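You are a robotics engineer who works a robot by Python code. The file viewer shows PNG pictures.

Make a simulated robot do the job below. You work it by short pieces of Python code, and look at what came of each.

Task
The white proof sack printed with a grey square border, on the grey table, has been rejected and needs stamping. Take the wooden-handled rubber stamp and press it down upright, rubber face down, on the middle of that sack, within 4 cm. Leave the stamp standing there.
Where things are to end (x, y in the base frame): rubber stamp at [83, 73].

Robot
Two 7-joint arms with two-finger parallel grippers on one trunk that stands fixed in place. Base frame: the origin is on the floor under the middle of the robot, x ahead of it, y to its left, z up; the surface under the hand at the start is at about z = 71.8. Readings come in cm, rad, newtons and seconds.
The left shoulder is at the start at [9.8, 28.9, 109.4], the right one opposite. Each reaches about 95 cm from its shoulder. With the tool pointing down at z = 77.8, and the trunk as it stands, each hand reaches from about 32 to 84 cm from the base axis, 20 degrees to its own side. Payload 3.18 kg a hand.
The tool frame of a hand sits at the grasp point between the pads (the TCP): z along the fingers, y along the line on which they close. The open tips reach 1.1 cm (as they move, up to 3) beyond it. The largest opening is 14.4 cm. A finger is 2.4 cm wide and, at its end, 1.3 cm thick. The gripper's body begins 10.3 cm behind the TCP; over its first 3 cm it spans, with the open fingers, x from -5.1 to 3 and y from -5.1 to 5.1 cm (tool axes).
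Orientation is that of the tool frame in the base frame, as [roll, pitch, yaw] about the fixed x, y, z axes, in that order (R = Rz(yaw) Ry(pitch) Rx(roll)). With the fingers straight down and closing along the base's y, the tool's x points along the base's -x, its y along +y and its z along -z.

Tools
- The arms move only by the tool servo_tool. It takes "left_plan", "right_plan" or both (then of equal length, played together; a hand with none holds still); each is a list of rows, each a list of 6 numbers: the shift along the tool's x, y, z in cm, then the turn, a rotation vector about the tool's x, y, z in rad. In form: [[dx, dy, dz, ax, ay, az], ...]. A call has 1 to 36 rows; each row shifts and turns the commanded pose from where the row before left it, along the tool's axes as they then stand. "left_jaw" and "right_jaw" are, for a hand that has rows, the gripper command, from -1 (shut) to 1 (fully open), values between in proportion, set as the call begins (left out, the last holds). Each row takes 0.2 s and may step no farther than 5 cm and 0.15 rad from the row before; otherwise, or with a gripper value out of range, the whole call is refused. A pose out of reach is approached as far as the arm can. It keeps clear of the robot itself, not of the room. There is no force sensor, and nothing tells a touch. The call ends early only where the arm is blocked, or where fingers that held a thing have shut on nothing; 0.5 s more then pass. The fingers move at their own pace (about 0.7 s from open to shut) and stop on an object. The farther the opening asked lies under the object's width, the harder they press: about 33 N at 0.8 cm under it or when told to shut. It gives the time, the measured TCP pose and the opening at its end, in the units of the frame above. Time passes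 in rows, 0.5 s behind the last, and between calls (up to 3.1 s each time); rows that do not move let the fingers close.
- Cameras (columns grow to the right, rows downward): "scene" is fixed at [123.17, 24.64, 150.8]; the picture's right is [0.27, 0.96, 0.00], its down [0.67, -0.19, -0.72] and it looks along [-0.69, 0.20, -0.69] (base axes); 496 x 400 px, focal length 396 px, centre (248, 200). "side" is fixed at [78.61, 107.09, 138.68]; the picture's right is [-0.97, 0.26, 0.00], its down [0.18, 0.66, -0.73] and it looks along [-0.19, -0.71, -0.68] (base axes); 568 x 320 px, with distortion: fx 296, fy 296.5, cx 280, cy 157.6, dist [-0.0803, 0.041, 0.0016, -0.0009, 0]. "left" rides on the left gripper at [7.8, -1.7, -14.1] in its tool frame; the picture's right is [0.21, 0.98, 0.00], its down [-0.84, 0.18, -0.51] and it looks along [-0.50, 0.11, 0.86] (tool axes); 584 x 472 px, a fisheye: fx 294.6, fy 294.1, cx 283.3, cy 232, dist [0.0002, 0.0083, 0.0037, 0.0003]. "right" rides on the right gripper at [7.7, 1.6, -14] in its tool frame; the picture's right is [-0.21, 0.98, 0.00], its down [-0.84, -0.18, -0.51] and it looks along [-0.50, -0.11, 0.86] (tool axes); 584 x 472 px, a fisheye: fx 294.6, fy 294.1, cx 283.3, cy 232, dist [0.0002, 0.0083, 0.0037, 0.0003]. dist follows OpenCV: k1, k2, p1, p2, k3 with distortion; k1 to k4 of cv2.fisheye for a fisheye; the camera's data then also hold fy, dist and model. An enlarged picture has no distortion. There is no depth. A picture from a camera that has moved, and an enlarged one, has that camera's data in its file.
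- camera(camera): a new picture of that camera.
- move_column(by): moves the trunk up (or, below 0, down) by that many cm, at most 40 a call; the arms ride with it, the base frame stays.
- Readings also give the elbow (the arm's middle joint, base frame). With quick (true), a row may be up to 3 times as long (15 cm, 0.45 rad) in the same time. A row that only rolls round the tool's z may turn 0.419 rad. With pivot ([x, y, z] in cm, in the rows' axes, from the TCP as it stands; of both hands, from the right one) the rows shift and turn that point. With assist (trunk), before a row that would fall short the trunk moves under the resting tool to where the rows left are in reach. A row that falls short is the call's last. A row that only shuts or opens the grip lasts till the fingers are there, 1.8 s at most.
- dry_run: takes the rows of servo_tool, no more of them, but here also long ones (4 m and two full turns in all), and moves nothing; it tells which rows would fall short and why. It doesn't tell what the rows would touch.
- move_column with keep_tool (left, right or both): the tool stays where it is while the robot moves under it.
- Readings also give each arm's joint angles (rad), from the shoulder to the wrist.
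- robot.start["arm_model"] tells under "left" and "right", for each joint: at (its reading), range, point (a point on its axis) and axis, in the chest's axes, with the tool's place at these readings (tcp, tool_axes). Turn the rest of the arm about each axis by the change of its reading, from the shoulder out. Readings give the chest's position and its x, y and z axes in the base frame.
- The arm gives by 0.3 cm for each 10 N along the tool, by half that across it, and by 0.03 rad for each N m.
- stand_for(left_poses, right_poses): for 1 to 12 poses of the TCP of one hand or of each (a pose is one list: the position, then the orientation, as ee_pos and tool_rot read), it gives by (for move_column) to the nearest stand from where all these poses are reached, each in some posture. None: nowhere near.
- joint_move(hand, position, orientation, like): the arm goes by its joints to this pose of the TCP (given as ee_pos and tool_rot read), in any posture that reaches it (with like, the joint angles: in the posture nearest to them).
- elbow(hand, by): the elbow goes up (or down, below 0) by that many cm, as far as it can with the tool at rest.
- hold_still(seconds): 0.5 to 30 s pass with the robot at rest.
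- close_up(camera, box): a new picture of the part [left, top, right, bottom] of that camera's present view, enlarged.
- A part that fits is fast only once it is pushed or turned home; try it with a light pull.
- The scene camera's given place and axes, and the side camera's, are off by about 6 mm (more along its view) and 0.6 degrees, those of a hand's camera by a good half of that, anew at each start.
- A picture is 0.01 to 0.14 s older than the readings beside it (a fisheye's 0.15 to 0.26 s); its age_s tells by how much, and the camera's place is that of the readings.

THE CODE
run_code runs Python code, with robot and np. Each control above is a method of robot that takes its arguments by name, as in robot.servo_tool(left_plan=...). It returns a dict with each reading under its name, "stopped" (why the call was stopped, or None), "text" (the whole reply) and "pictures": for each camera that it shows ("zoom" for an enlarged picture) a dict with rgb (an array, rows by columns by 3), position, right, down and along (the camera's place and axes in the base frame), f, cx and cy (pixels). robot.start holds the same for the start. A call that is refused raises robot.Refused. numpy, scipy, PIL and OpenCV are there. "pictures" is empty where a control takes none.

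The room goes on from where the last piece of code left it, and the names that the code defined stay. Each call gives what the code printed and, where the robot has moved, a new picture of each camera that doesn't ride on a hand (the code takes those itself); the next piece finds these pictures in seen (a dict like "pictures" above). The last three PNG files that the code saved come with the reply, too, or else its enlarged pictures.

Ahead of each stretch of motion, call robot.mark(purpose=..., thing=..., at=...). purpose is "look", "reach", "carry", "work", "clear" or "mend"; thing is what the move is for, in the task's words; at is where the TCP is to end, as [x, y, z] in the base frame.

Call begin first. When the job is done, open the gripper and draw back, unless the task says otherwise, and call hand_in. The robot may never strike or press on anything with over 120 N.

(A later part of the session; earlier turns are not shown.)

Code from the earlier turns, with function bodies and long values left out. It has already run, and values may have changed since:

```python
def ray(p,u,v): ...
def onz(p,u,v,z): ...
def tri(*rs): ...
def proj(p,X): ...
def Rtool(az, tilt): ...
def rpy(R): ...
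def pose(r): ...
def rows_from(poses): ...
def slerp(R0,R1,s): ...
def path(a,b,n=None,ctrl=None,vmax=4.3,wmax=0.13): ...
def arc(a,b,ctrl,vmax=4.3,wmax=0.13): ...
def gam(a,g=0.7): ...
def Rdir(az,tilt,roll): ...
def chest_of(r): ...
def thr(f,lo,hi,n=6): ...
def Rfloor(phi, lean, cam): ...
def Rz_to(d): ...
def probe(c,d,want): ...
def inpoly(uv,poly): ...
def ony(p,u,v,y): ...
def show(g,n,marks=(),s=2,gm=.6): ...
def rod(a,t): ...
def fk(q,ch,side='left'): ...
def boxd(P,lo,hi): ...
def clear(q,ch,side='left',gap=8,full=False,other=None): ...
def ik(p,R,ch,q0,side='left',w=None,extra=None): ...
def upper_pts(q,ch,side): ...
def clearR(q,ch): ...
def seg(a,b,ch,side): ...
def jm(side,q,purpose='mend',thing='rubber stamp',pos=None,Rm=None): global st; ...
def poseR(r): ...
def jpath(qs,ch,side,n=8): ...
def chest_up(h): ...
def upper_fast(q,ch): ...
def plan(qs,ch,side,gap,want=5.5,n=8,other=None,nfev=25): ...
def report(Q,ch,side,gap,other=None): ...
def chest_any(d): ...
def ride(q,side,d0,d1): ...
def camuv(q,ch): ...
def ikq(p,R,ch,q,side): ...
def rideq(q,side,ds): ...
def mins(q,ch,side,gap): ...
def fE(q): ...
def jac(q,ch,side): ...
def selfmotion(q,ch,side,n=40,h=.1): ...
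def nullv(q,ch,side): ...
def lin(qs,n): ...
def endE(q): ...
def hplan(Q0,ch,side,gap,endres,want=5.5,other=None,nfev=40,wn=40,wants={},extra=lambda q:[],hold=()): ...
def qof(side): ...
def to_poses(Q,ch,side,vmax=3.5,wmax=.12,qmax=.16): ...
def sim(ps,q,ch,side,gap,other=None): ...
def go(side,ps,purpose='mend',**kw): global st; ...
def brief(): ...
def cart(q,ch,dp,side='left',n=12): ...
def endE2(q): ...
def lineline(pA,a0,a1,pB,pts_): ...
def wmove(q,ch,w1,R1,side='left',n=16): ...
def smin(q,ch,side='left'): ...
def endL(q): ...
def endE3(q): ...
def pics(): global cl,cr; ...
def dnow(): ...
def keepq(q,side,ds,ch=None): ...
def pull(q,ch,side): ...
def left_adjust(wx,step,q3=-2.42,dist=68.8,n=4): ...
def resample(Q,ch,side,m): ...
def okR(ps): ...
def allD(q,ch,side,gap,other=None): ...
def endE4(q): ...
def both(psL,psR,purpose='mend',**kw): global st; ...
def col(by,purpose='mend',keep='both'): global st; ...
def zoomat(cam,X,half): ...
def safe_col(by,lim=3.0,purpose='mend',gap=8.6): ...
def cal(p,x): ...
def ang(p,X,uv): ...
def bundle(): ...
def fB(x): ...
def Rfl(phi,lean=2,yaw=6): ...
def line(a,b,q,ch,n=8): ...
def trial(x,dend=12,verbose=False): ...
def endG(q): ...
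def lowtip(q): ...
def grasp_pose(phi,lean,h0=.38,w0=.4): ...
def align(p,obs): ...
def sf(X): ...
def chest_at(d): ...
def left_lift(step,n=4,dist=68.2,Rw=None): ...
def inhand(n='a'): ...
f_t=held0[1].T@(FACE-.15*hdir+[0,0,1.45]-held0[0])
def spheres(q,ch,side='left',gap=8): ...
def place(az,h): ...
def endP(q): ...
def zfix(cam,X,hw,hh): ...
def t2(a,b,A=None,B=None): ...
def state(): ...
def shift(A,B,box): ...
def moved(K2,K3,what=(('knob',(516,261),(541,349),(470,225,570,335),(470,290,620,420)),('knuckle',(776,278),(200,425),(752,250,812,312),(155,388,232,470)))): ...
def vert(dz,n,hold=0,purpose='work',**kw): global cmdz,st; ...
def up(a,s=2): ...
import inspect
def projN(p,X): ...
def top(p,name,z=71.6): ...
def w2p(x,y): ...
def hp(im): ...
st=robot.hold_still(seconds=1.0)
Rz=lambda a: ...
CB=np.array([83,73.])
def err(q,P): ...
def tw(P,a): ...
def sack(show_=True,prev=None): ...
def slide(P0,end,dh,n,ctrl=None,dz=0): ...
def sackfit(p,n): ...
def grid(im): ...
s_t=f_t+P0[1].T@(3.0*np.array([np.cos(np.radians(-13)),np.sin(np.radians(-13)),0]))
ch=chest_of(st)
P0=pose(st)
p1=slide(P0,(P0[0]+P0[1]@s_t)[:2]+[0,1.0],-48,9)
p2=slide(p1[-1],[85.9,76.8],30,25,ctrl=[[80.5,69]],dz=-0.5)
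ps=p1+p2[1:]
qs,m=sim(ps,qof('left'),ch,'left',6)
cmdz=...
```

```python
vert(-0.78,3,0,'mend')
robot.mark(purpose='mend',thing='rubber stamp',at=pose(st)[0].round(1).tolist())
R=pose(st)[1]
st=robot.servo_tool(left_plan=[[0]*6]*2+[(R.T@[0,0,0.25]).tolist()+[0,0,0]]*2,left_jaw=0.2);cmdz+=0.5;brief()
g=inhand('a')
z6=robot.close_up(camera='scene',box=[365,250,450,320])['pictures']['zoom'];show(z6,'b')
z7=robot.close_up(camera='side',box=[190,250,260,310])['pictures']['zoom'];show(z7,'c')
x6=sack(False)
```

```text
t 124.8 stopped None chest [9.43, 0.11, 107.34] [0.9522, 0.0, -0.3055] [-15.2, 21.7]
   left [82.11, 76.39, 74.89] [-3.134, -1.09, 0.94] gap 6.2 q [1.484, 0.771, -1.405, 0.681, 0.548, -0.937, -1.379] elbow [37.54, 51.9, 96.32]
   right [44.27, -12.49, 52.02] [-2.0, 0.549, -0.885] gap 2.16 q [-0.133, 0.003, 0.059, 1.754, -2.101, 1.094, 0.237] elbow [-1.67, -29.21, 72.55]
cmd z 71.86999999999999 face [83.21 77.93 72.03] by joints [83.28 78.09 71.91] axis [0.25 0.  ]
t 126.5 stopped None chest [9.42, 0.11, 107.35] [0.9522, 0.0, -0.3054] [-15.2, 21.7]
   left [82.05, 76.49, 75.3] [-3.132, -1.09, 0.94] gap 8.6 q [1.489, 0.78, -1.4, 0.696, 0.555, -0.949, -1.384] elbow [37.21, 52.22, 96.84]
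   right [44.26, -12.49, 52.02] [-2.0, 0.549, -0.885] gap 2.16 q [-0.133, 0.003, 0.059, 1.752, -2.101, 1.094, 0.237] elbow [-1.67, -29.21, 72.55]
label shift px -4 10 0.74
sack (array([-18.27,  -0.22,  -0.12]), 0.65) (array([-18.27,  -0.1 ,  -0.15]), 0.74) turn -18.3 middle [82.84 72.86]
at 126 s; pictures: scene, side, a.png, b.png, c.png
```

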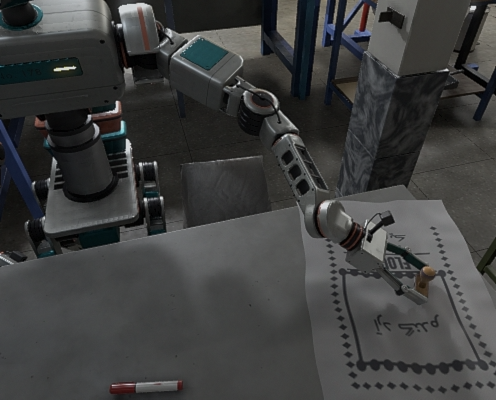

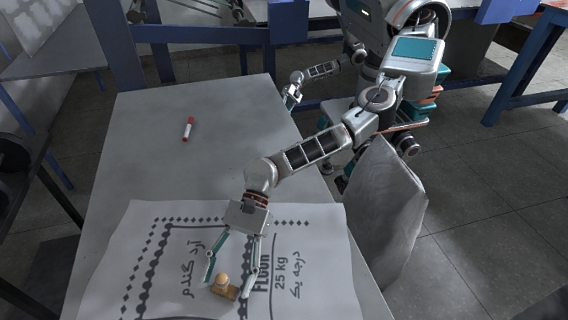

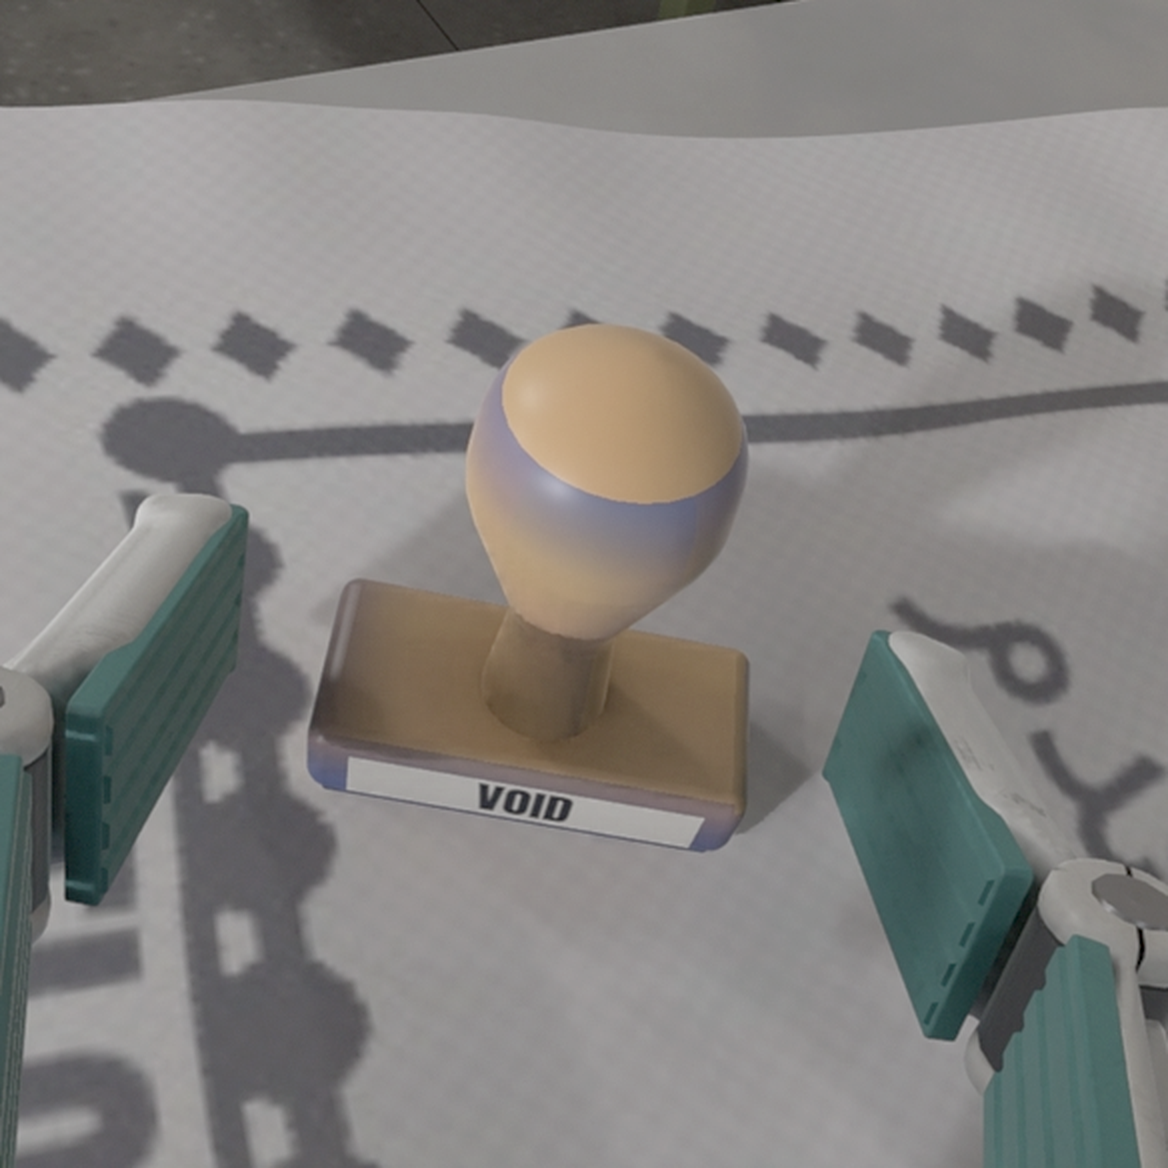

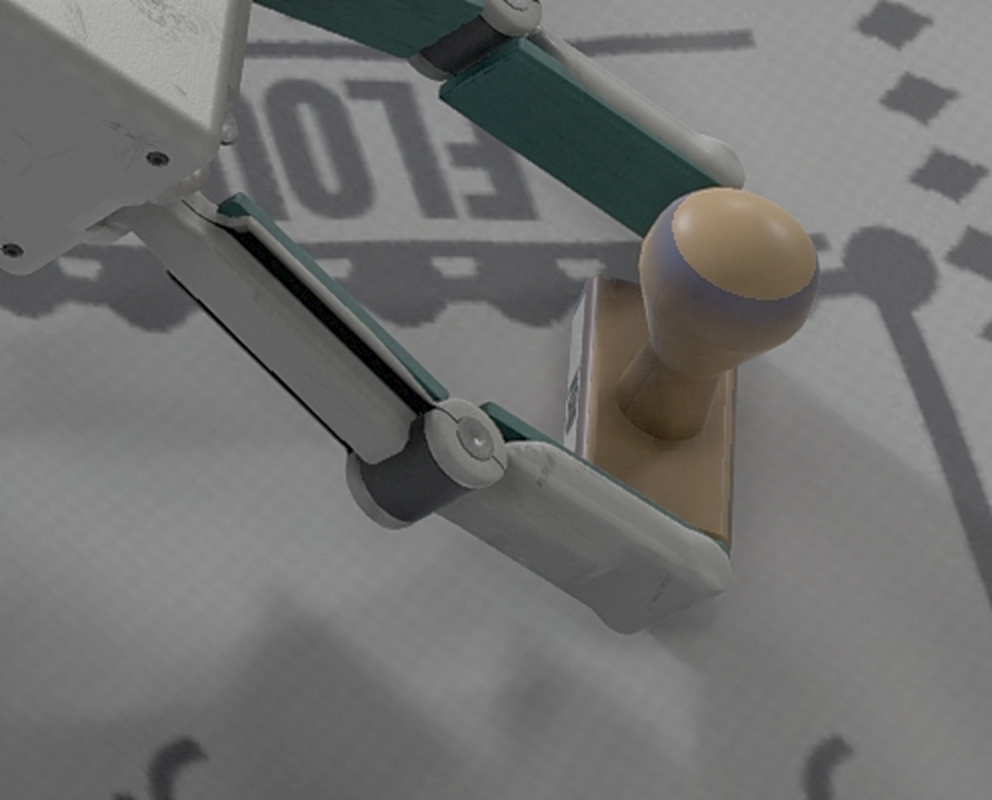

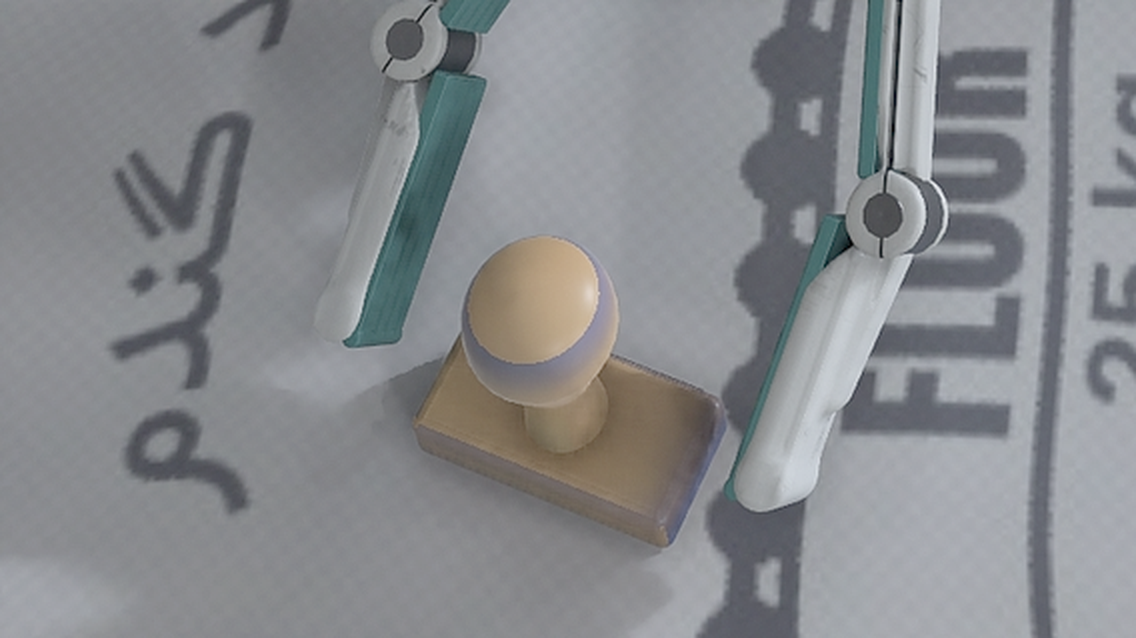

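```python
P0=pose(st);R=P0[1];Zset=P0[0][2];cmd_set=cmdz
f_t0=f_t.copy();f_t=f_t+R.T@[0,0,-0.5]
robot.mark(purpose='mend',thing='rubber stamp',at=(P0[0]+[0,0,1.4]).round(1).tolist())
st=robot.servo_tool(left_plan=[[0]*6]*3+[(R.T@[0,0,d]).tolist()+[0,0,0] for d in (.3,.55,.55)],left_jaw=5.2/7.19-1);cmdz+=1.4;brief();state()
g=inhand('a')
z6=robot.close_up(camera='scene',box=[365,250,450,320])['pictures']['zoom'];show(z6,'b')
z7=robot.close_up(camera='side',box=[190,250,260,310])['pictures']['zoom'];show(z7,'c')
x6=sack(False)
```

```text
t 128.6 stopped None chest [9.43, 0.11, 107.34] [0.9521, 0.0, -0.3057] [-15.2, 21.7]
   left [82.18, 76.37, 76.83] [-3.132, -1.09, 0.94] gap 6.2 q [1.503, 0.803, -1.388, 0.74, 0.572, -0.984, -1.396] elbow [36.92, 52.92, 97.03]
   right [44.27, -12.49, 52.01] [-2.0, 0.549, -0.885] gap 2.16 q [-0.133, 0.003, 0.059, 1.754, -2.101, 1.094, 0.237] elbow [-1.67, -29.21, 72.55]
cmd z 73.77 face [83.27 77.91 73.47] by joints [83.25 78.16 73.38] axis [ 0.29 -0.03]
label shift px -5 13 0.72
sack (array([-18.12,  -0.27,  -0.05]), 0.63) (array([-18.25,  -0.09,  -0.17]), 0.72) turn -18.2 middle [82.82 72.89]
at 129 s; pictures: scene, side, a.png, b.png, c.png
```

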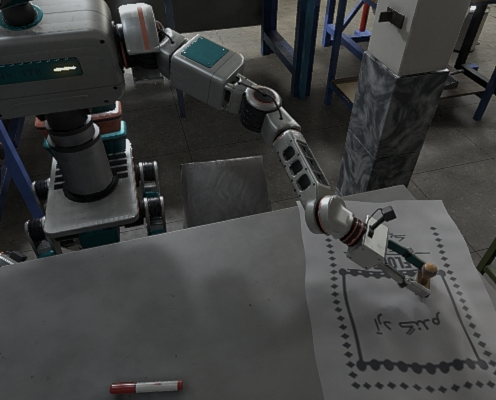

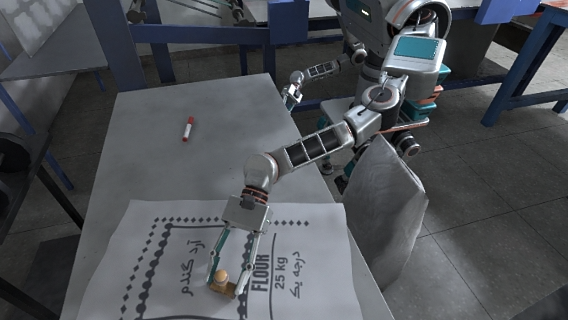

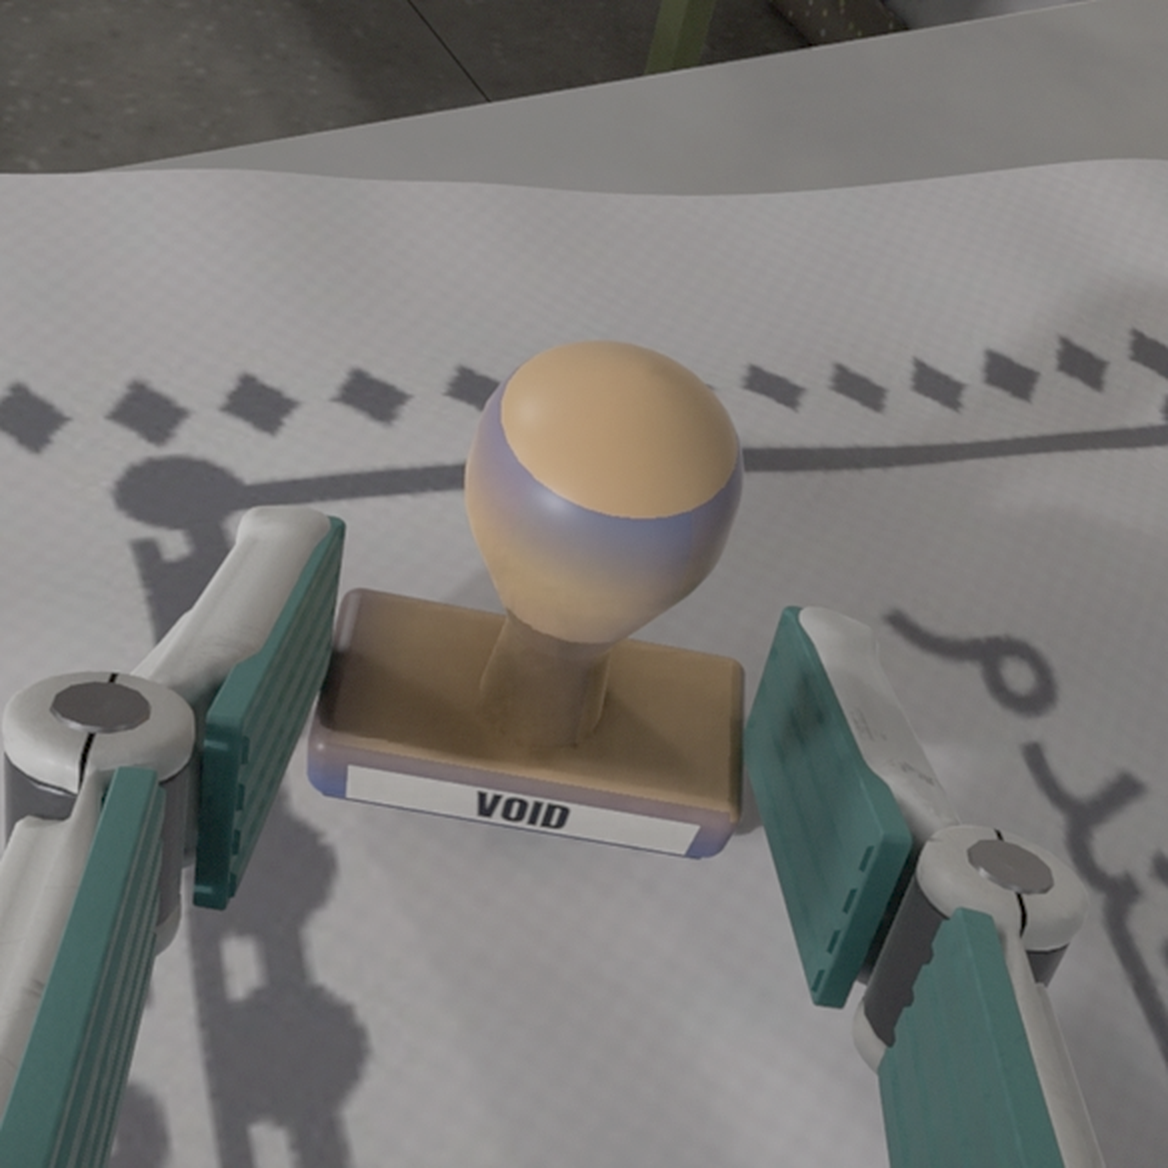

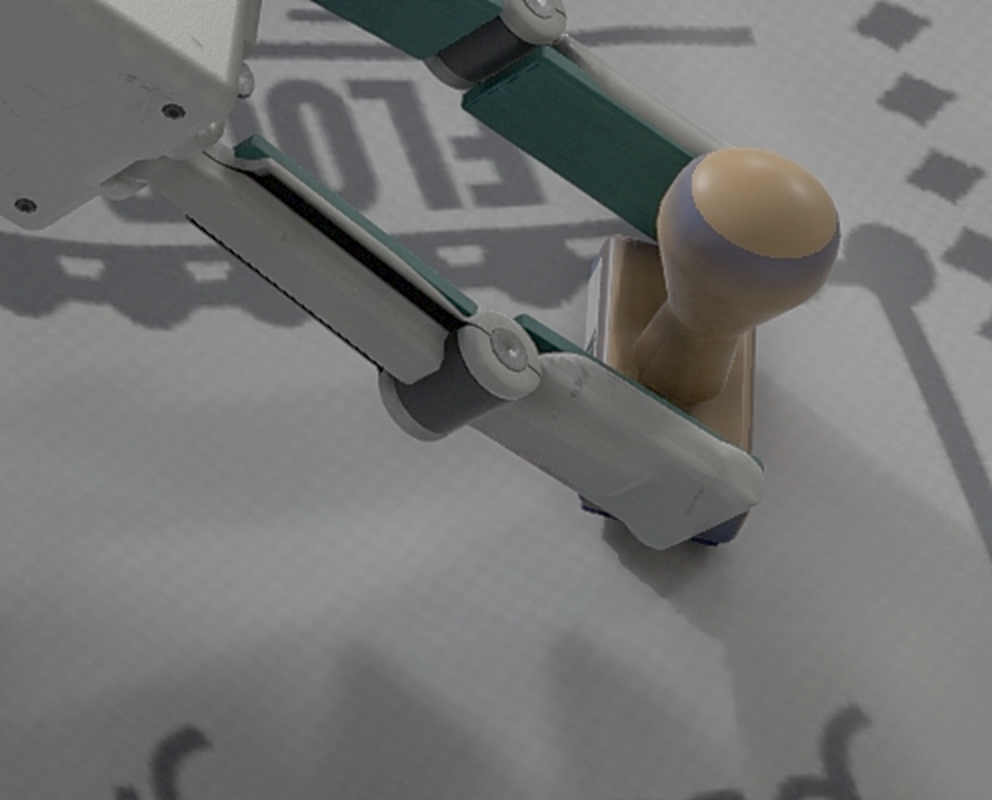

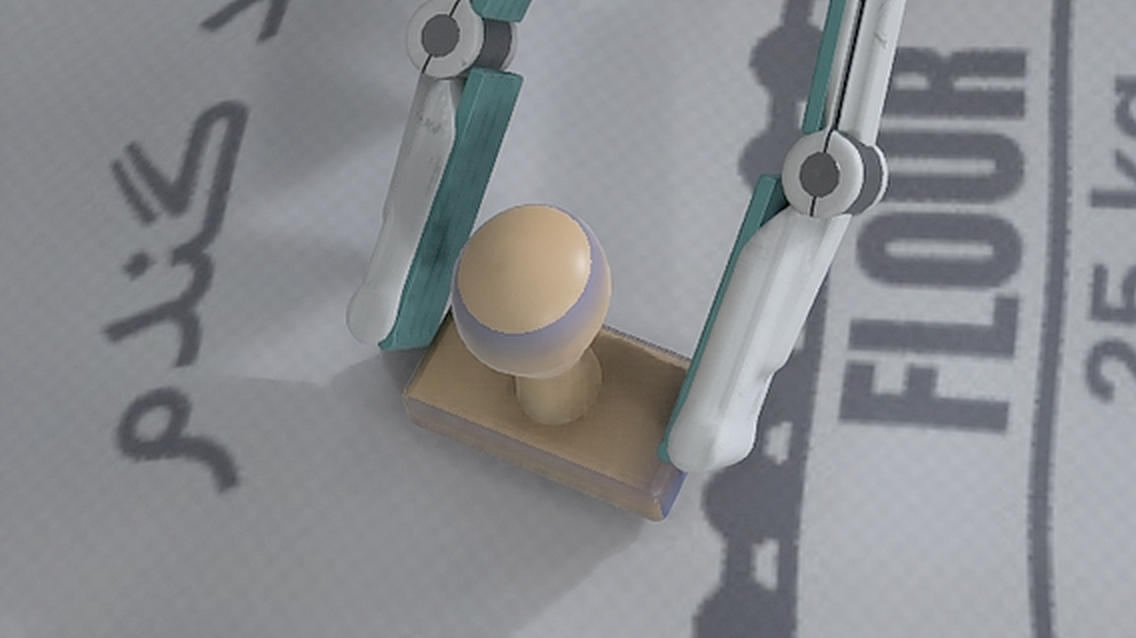

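```python
ch=chest_of(st);P0=pose(st);S0=P0[0]+P0[1]@s_t;print(S0)
for dh in (12,14,16,18,20):
    ps=slide(P0,S0[:2]+[-1.6,-0.4],dh,6);qs,m=sim(ps,qof('left'),ch,'left',6);print(dh,qs[-1].round(2))
    if qs[-1][3]>0.5: best=(dh,ps)
dh,ps=best;dz=cmd_set+0.03-cmdz
ps=ps+[(ps[-1][0]+[0,0,dz*s],ps[-1][1]) for s in (.4,.8,1)]
if go('left',ps):
    cmdz+=dz;state();g=inhand('a');x7=sack()
```

```text
[85.97 76.61 73.95]
12 [ 1.51  0.7  -1.35  0.66  0.61 -1.24 -1.23]
14 [ 1.52  0.66 -1.34  0.59  0.61 -1.25 -1.22]
16 [ 1.54  0.61 -1.34  0.51  0.61 -1.25 -1.22]
18 [ 1.55  0.54 -1.34  0.39  0.6  -1.23 -1.23]
20 [ 1.6   0.39 -1.37  0.07  0.59 -1.08 -1.31]
t 130.8 stopped None chest [9.43, 0.11, 107.34] [0.9522, 0.0, -0.3056] [-15.2, 21.7]
   left [80.87, 75.11, 75.48] [3.14, -1.088, 1.231] gap 6.2 q [1.527, 0.557, -1.34, 0.396, 0.579, -1.169, -1.243] elbow [42.2, 45.5, 96.16]
   right [44.27, -12.48, 52.02] [-2.0, 0.549, -0.885] gap 2.16 q [-0.133, 0.003, 0.059, 1.754, -2.101, 1.094, 0.237] elbow [-1.67, -29.21, 72.55]
cmd z 72.39999999999999 face [81.5  76.88 72.12] by joints [81.46 77.04 71.96] axis [0.05 0.26]
label shift px -5 13 0.57
sack (array([-17.28,  -1.78,  -0.5 ]), 0.58) (array([-17.22,  -1.65,  -0.53]), 0.7) turn -17.2 middle [81.28 72.48]
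at 131 s; pictures: scene, side, a.png, t.png
```

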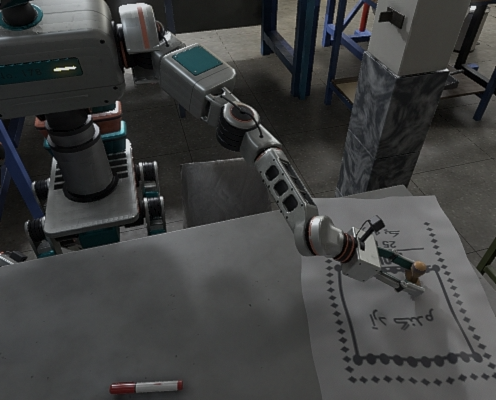

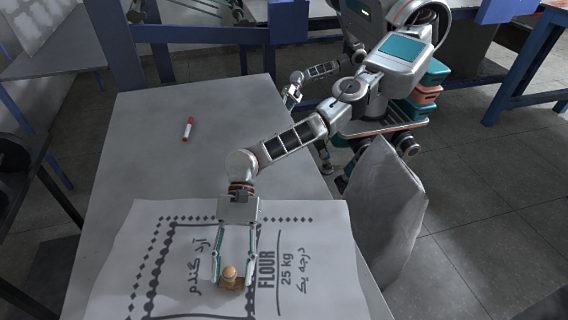

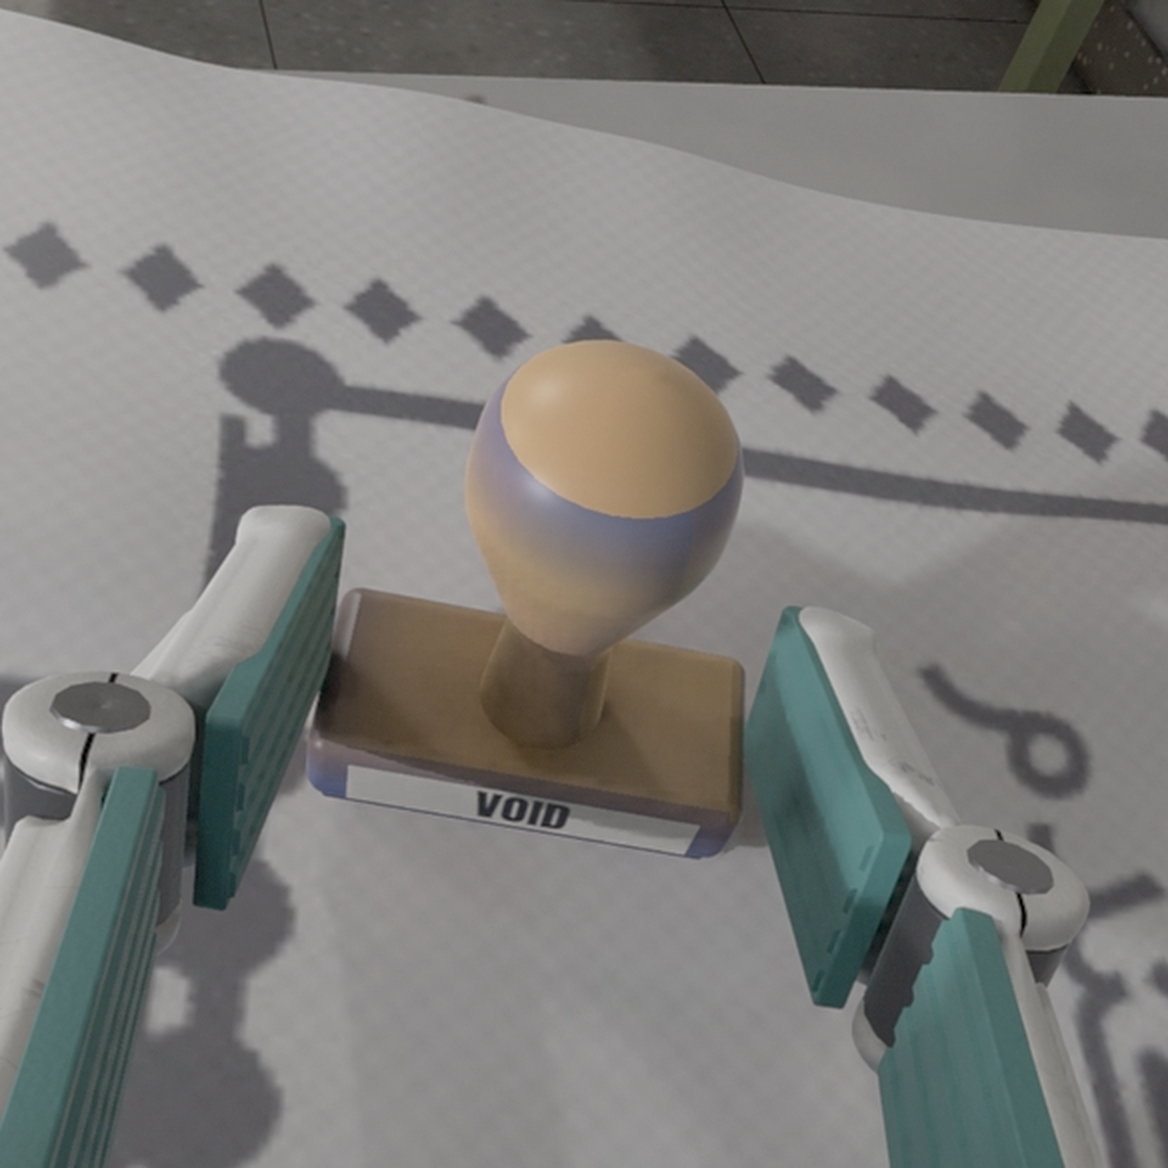

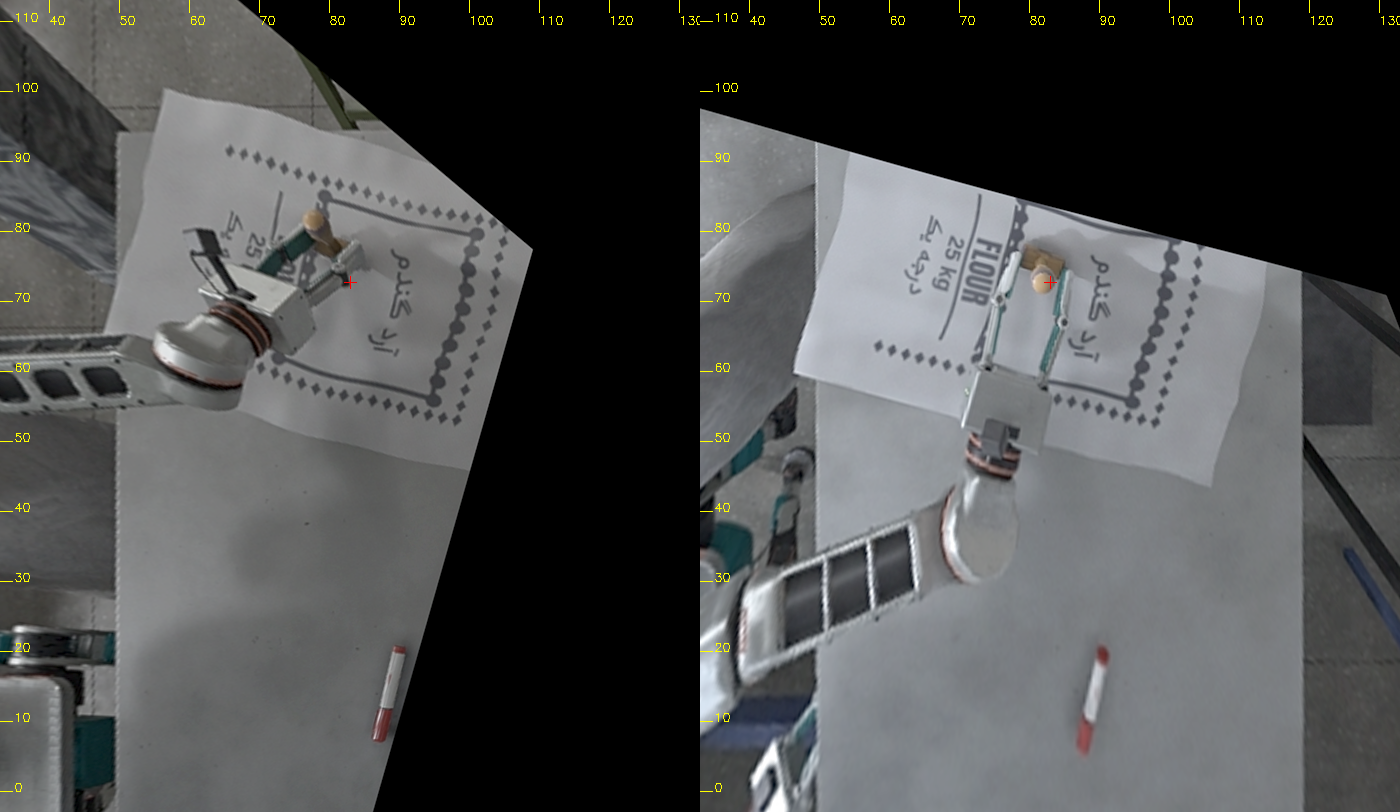

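```python
ch=chest_of(st);P0=pose(st);MID=CB+x7[1:]
tip_t=np.array([-1.2,0,1.1]);RT=Rdir(40.6,58,180)
Pe=(np.r_[MID,72.6]-RT@tip_t,RT);print(Pe[0])
ps=[P0]*2+path(P0,Pe,n=8,ctrl=[P0[0]+[-0.4,-1.2,0.4],Pe[0]+[0,0,1]])
qs,m=sim(ps,qof('left'),ch,'left',14);print(qs[::3].round(2),m)
if go('left',ps,left_jaw=1):
    cz=75.3+Pe[0][2]-P0[0][2]
    def tips():
        for nm,(p,R) in (('meas',pose(st)),('joints',fk(qof('left'),chest_of(st))[:2])): print(nm,p.round(2),[(p+R@(tip_t+[0,s*7.55,0])).round(2).tolist() for s in (-1,1)])
        print('cmd TCP z',cz)
    tips()
    LH=robot.camera(camera='left')['pictures']['left'];show(LH,'a')
    z6=robot.close_up(camera='scene',box=[355,245,445,320])['pictures']['zoom'];show(z6,'b')
    z7=robot.close_up(camera='side',box=[180,228,290,305])['pictures']['zoom'];show(z7,'c')
    x8=sack(False)
```

```text
[81.06 72.29 74.2 ]
[[ 1.53  0.56 -1.34  0.4   0.58 -1.17 -1.24]
 [ 1.51  0.63 -1.33  0.55  0.59 -1.22 -1.23]
 [ 1.46  0.84 -1.34  0.9   0.62 -1.15 -1.31]
 [ 1.44  0.95 -1.38  1.02  0.62 -0.91 -1.5 ]] {'table': -3.4, 'apron': -1.4}
t 134.0 stopped None chest [9.54, 0.07, 107.36] [0.9513, 0.0, -0.3083] [-15.2, 21.7]
   left [80.91, 72.32, 74.01] [-3.141, -1.015, 0.704] gap 14.4 q [1.456, 0.97, -1.421, 1.03, 0.625, -0.853, -1.518] elbow [32.6, 56.97, 97.53]
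   right [44.26, -12.49, 52.02] [-2.0, 0.549, -0.885] gap 2.16 q [-0.131, 0.003, 0.059, 1.758, -2.101, 1.094, 0.239] elbow [-1.41, -29.09, 72.49]
meas [80.91 72.32 74.01] [[76.25, 78.27, 72.41], [86.03, 66.76, 72.41]]
joints [81.07 72.3  74.13] [[76.41, 78.24, 72.52], [86.19, 66.74, 72.53]]
cmd TCP z 74.02056890604423
sack (array([-17.26,  -1.77,  -0.5 ]), 0.72) (array([-17.23,  -1.64,  -0.52]), 0.77) turn -17.2 middle [81.3  72.49]
at 134 s; pictures: scene, side, a.png, b.png, c.png
```

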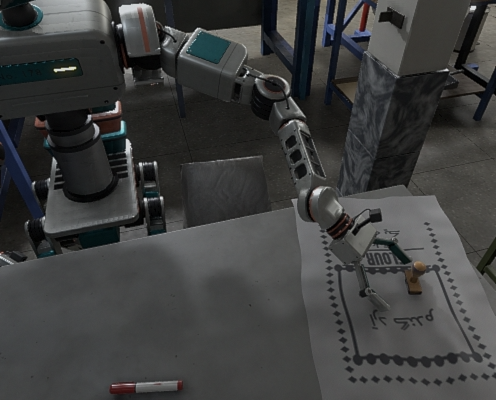

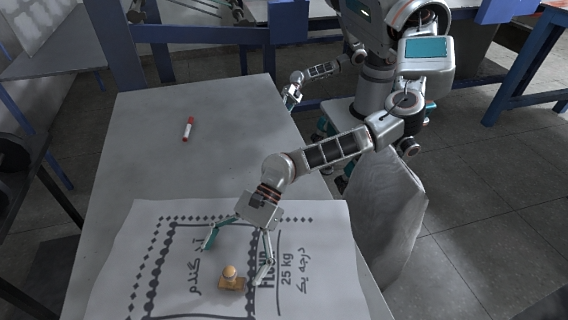

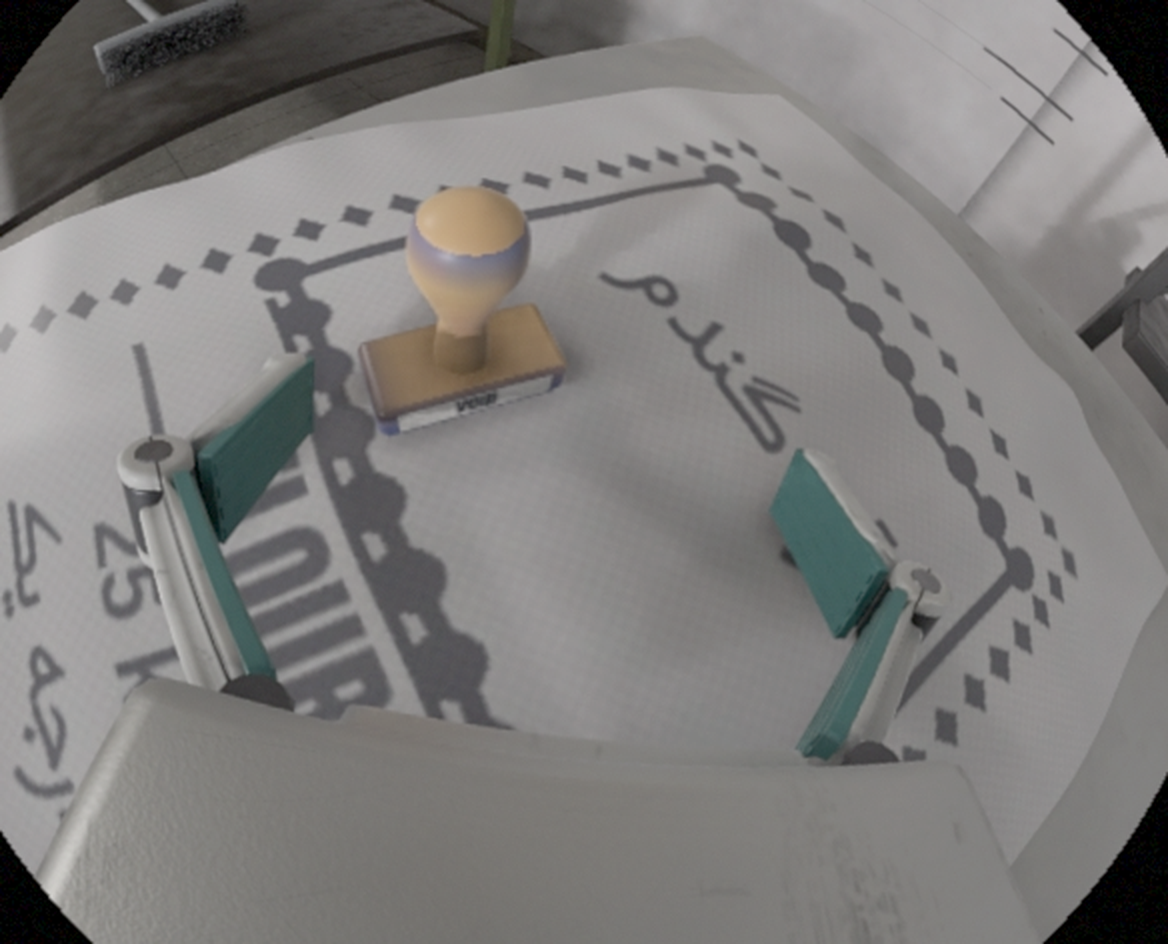

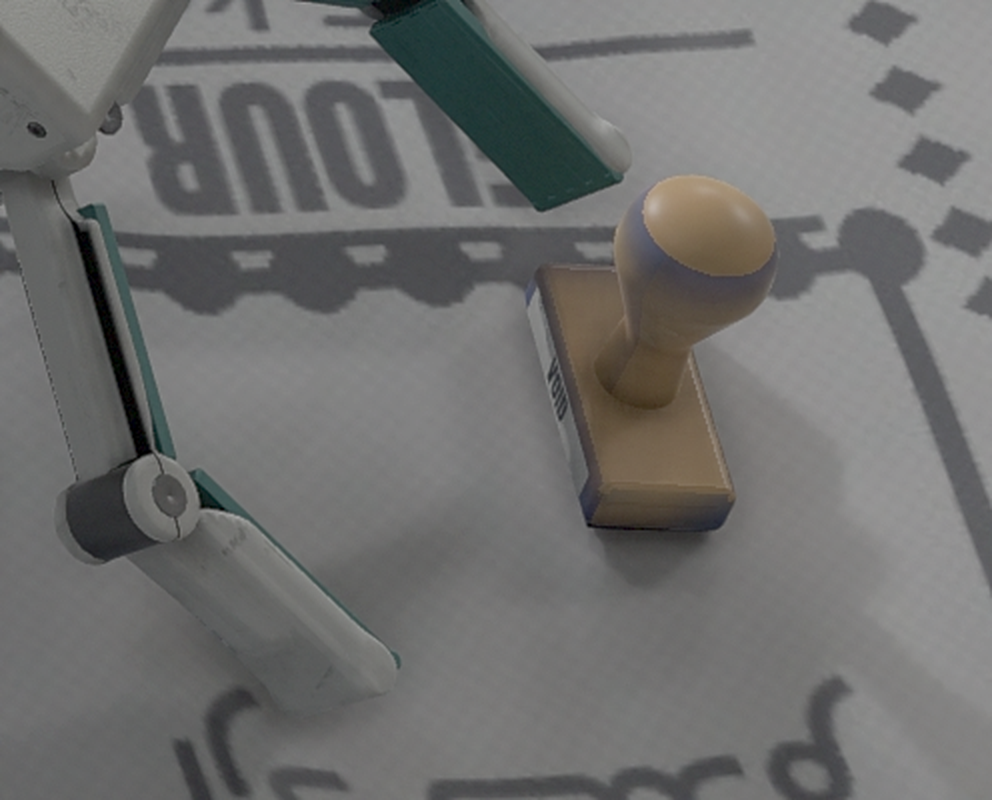

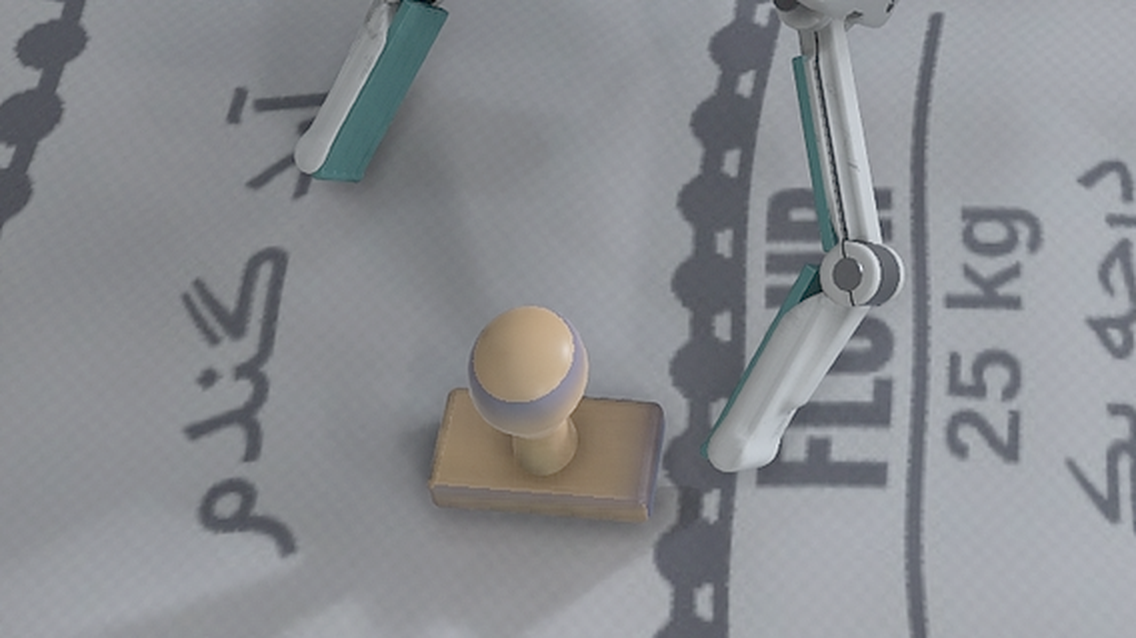

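```python
ch=chest_of(st);P0=pose(st);c=np.r_[MID,0]
def twist(P0,c,dz,ang,n,shift=(0,0)):
    f=lambda s,z:(Rz(ang*s)@(P0[0]-c)+c+np.r_[np.array(shift)*s,z],Rz(ang*s)@P0[1])
    t=np.linspace(0,1,n+1)[1:];s=.4*t+.6*(3*t**2-2*t**3)
    return [P0]+[f(0,dz*k) for k in (.5,.85,1)]+[f(x,dz) for x in s]+[f(1,dz+k) for k in (.3,1.0)]
ps=twist(P0,c,-0.75,17,9,(0.3,-0.5))
qs,m=sim(ps,qof('left'),ch,'left',14);print(qs[-1].round(2))
rw=rows_from(ps);d=robot.dry_run(left_plan=rw)['text'];print(d[:80])
if 'every row' in d:
    robot.mark(purpose='mend',thing='white proof sack',at=ps[-1][0].round(1).tolist())
    st=robot.servo_tool(left_plan=rw);cz+=0.25;brief();tips()
    LH2=robot.camera(camera='left')['pictures']['left'];show(LH2,'a')
    x9=sack()
```

```text
[ 1.48  0.79 -1.36  0.86  0.67 -1.19 -1.29]
every row is in reach
t 137.2 stopped None chest [9.53, 0.07, 107.36] [0.9513, 0.0, -0.3082] [-15.2, 21.7]
   left [81.2, 71.58, 74.19] [-3.129, -1.016, 0.994] gap 14.4 q [1.475, 0.782, -1.351, 0.85, 0.665, -1.19, -1.302] elbow [37.35, 52.22, 96.23]
   right [44.27, -12.49, 52.05] [-2.0, 0.549, -0.885] gap 2.16 q [-0.131, 0.003, 0.059, 1.758, -2.101, 1.094, 0.241] elbow [-1.41, -29.09, 72.49]
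meas [81.2  71.58 74.19] [[74.98, 75.89, 72.64], [87.73, 67.79, 72.54]]
joints [81.39 71.65 74.36] [[75.18, 75.97, 72.79], [87.9, 67.84, 72.72]]
cmd TCP z 74.27056890604423
sack (array([-1.09, -1.66, -1.18]), 0.66) (array([-1.12, -1.64, -1.14]), 0.82) turn -1.1 middle [81.35 71.84]
at 137 s; pictures: scene, side, a.png, t.png
```

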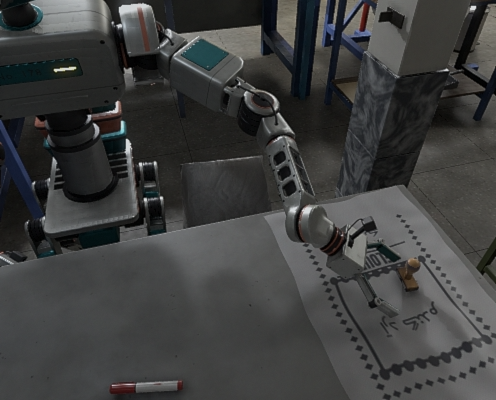

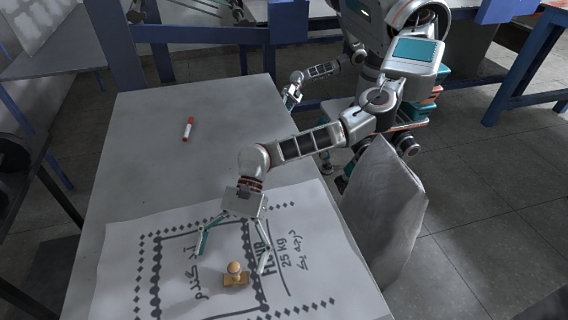

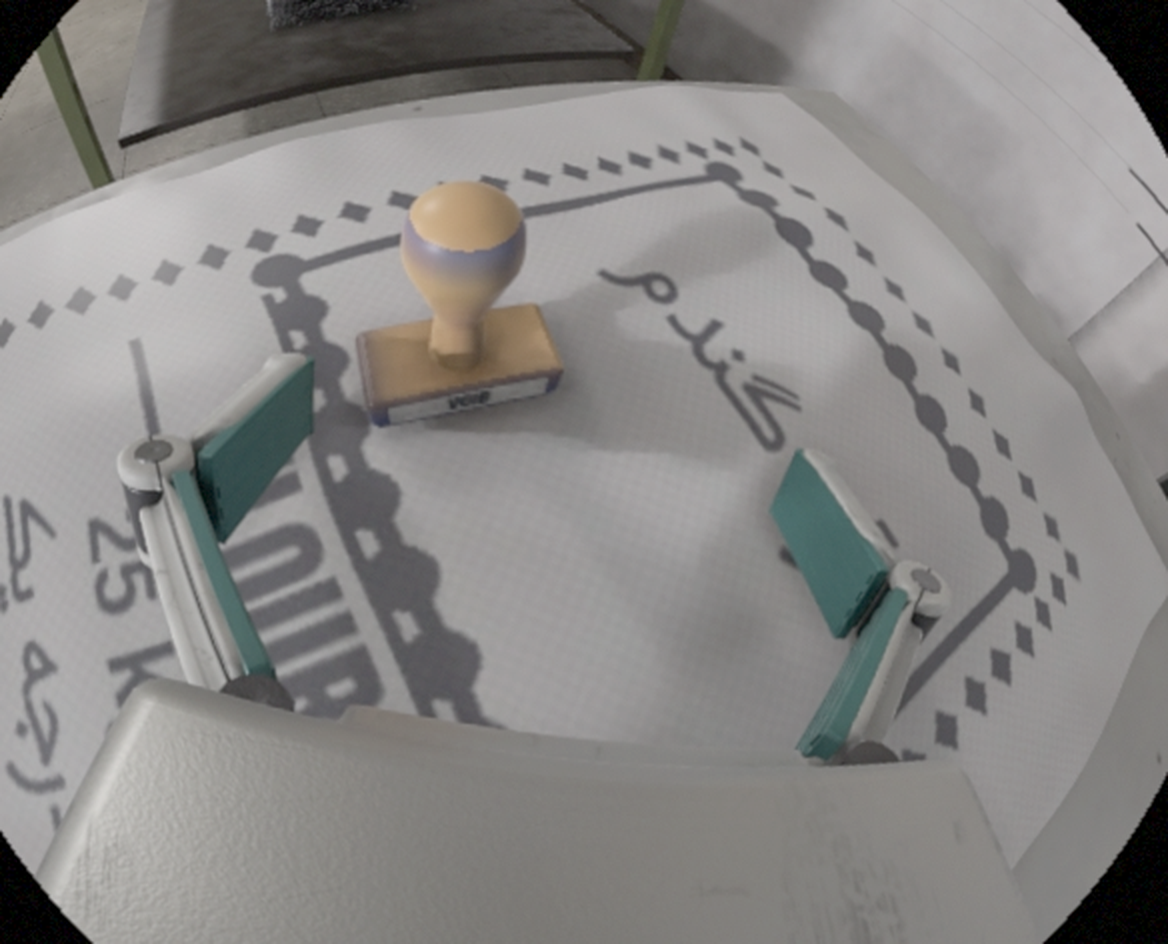

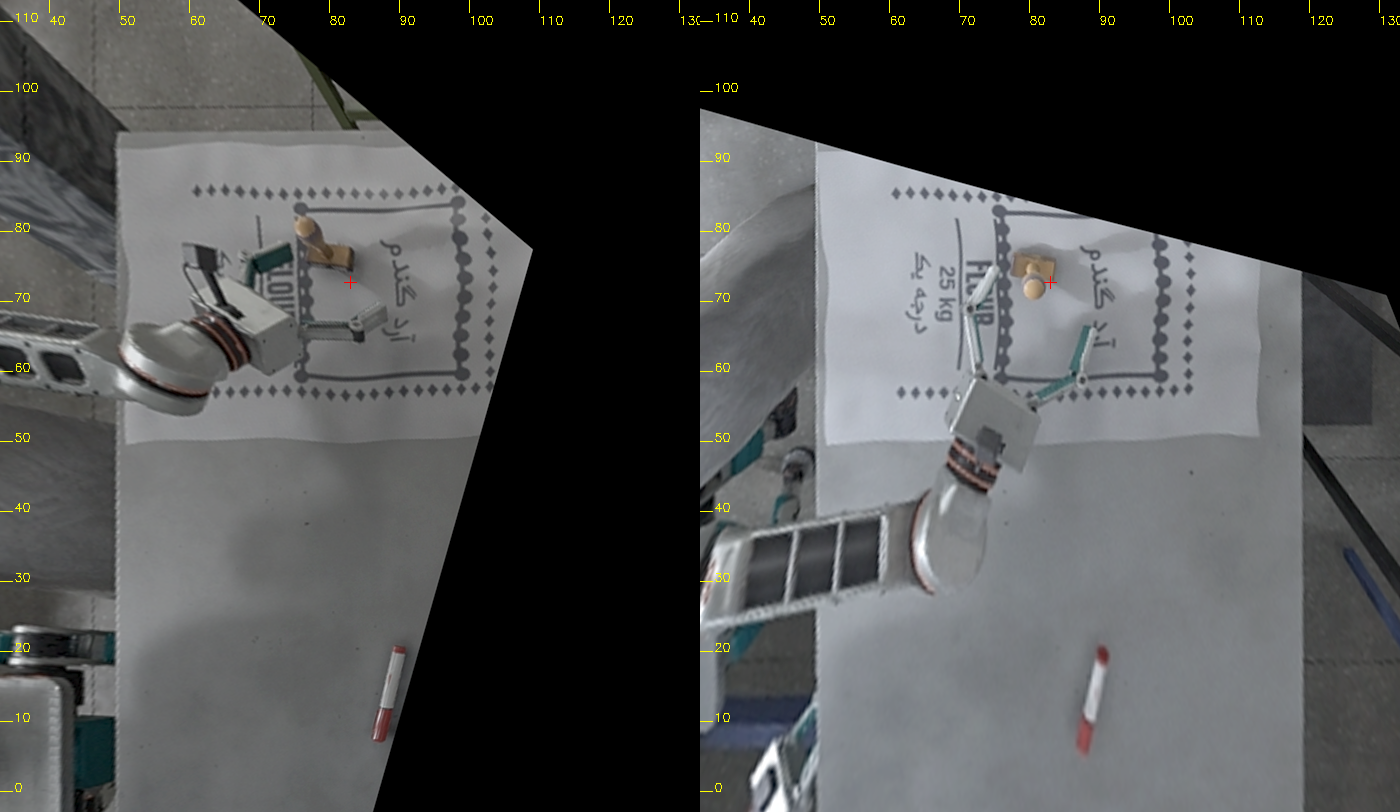

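```python
z8=robot.close_up(camera='scene',box=[355,245,445,320])['pictures']['zoom'];show(z8,'b')
z9=robot.close_up(camera='side',box=[180,228,290,305])['pictures']['zoom'];show(z9,'c')
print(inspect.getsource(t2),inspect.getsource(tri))
```

```text
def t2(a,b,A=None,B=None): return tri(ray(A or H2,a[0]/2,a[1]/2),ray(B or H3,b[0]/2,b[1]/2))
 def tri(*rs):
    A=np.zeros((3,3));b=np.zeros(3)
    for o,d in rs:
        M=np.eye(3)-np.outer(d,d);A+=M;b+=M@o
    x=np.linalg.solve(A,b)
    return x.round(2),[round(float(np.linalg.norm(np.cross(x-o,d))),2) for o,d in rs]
at 137 s; pictures: b.png, c.png
```

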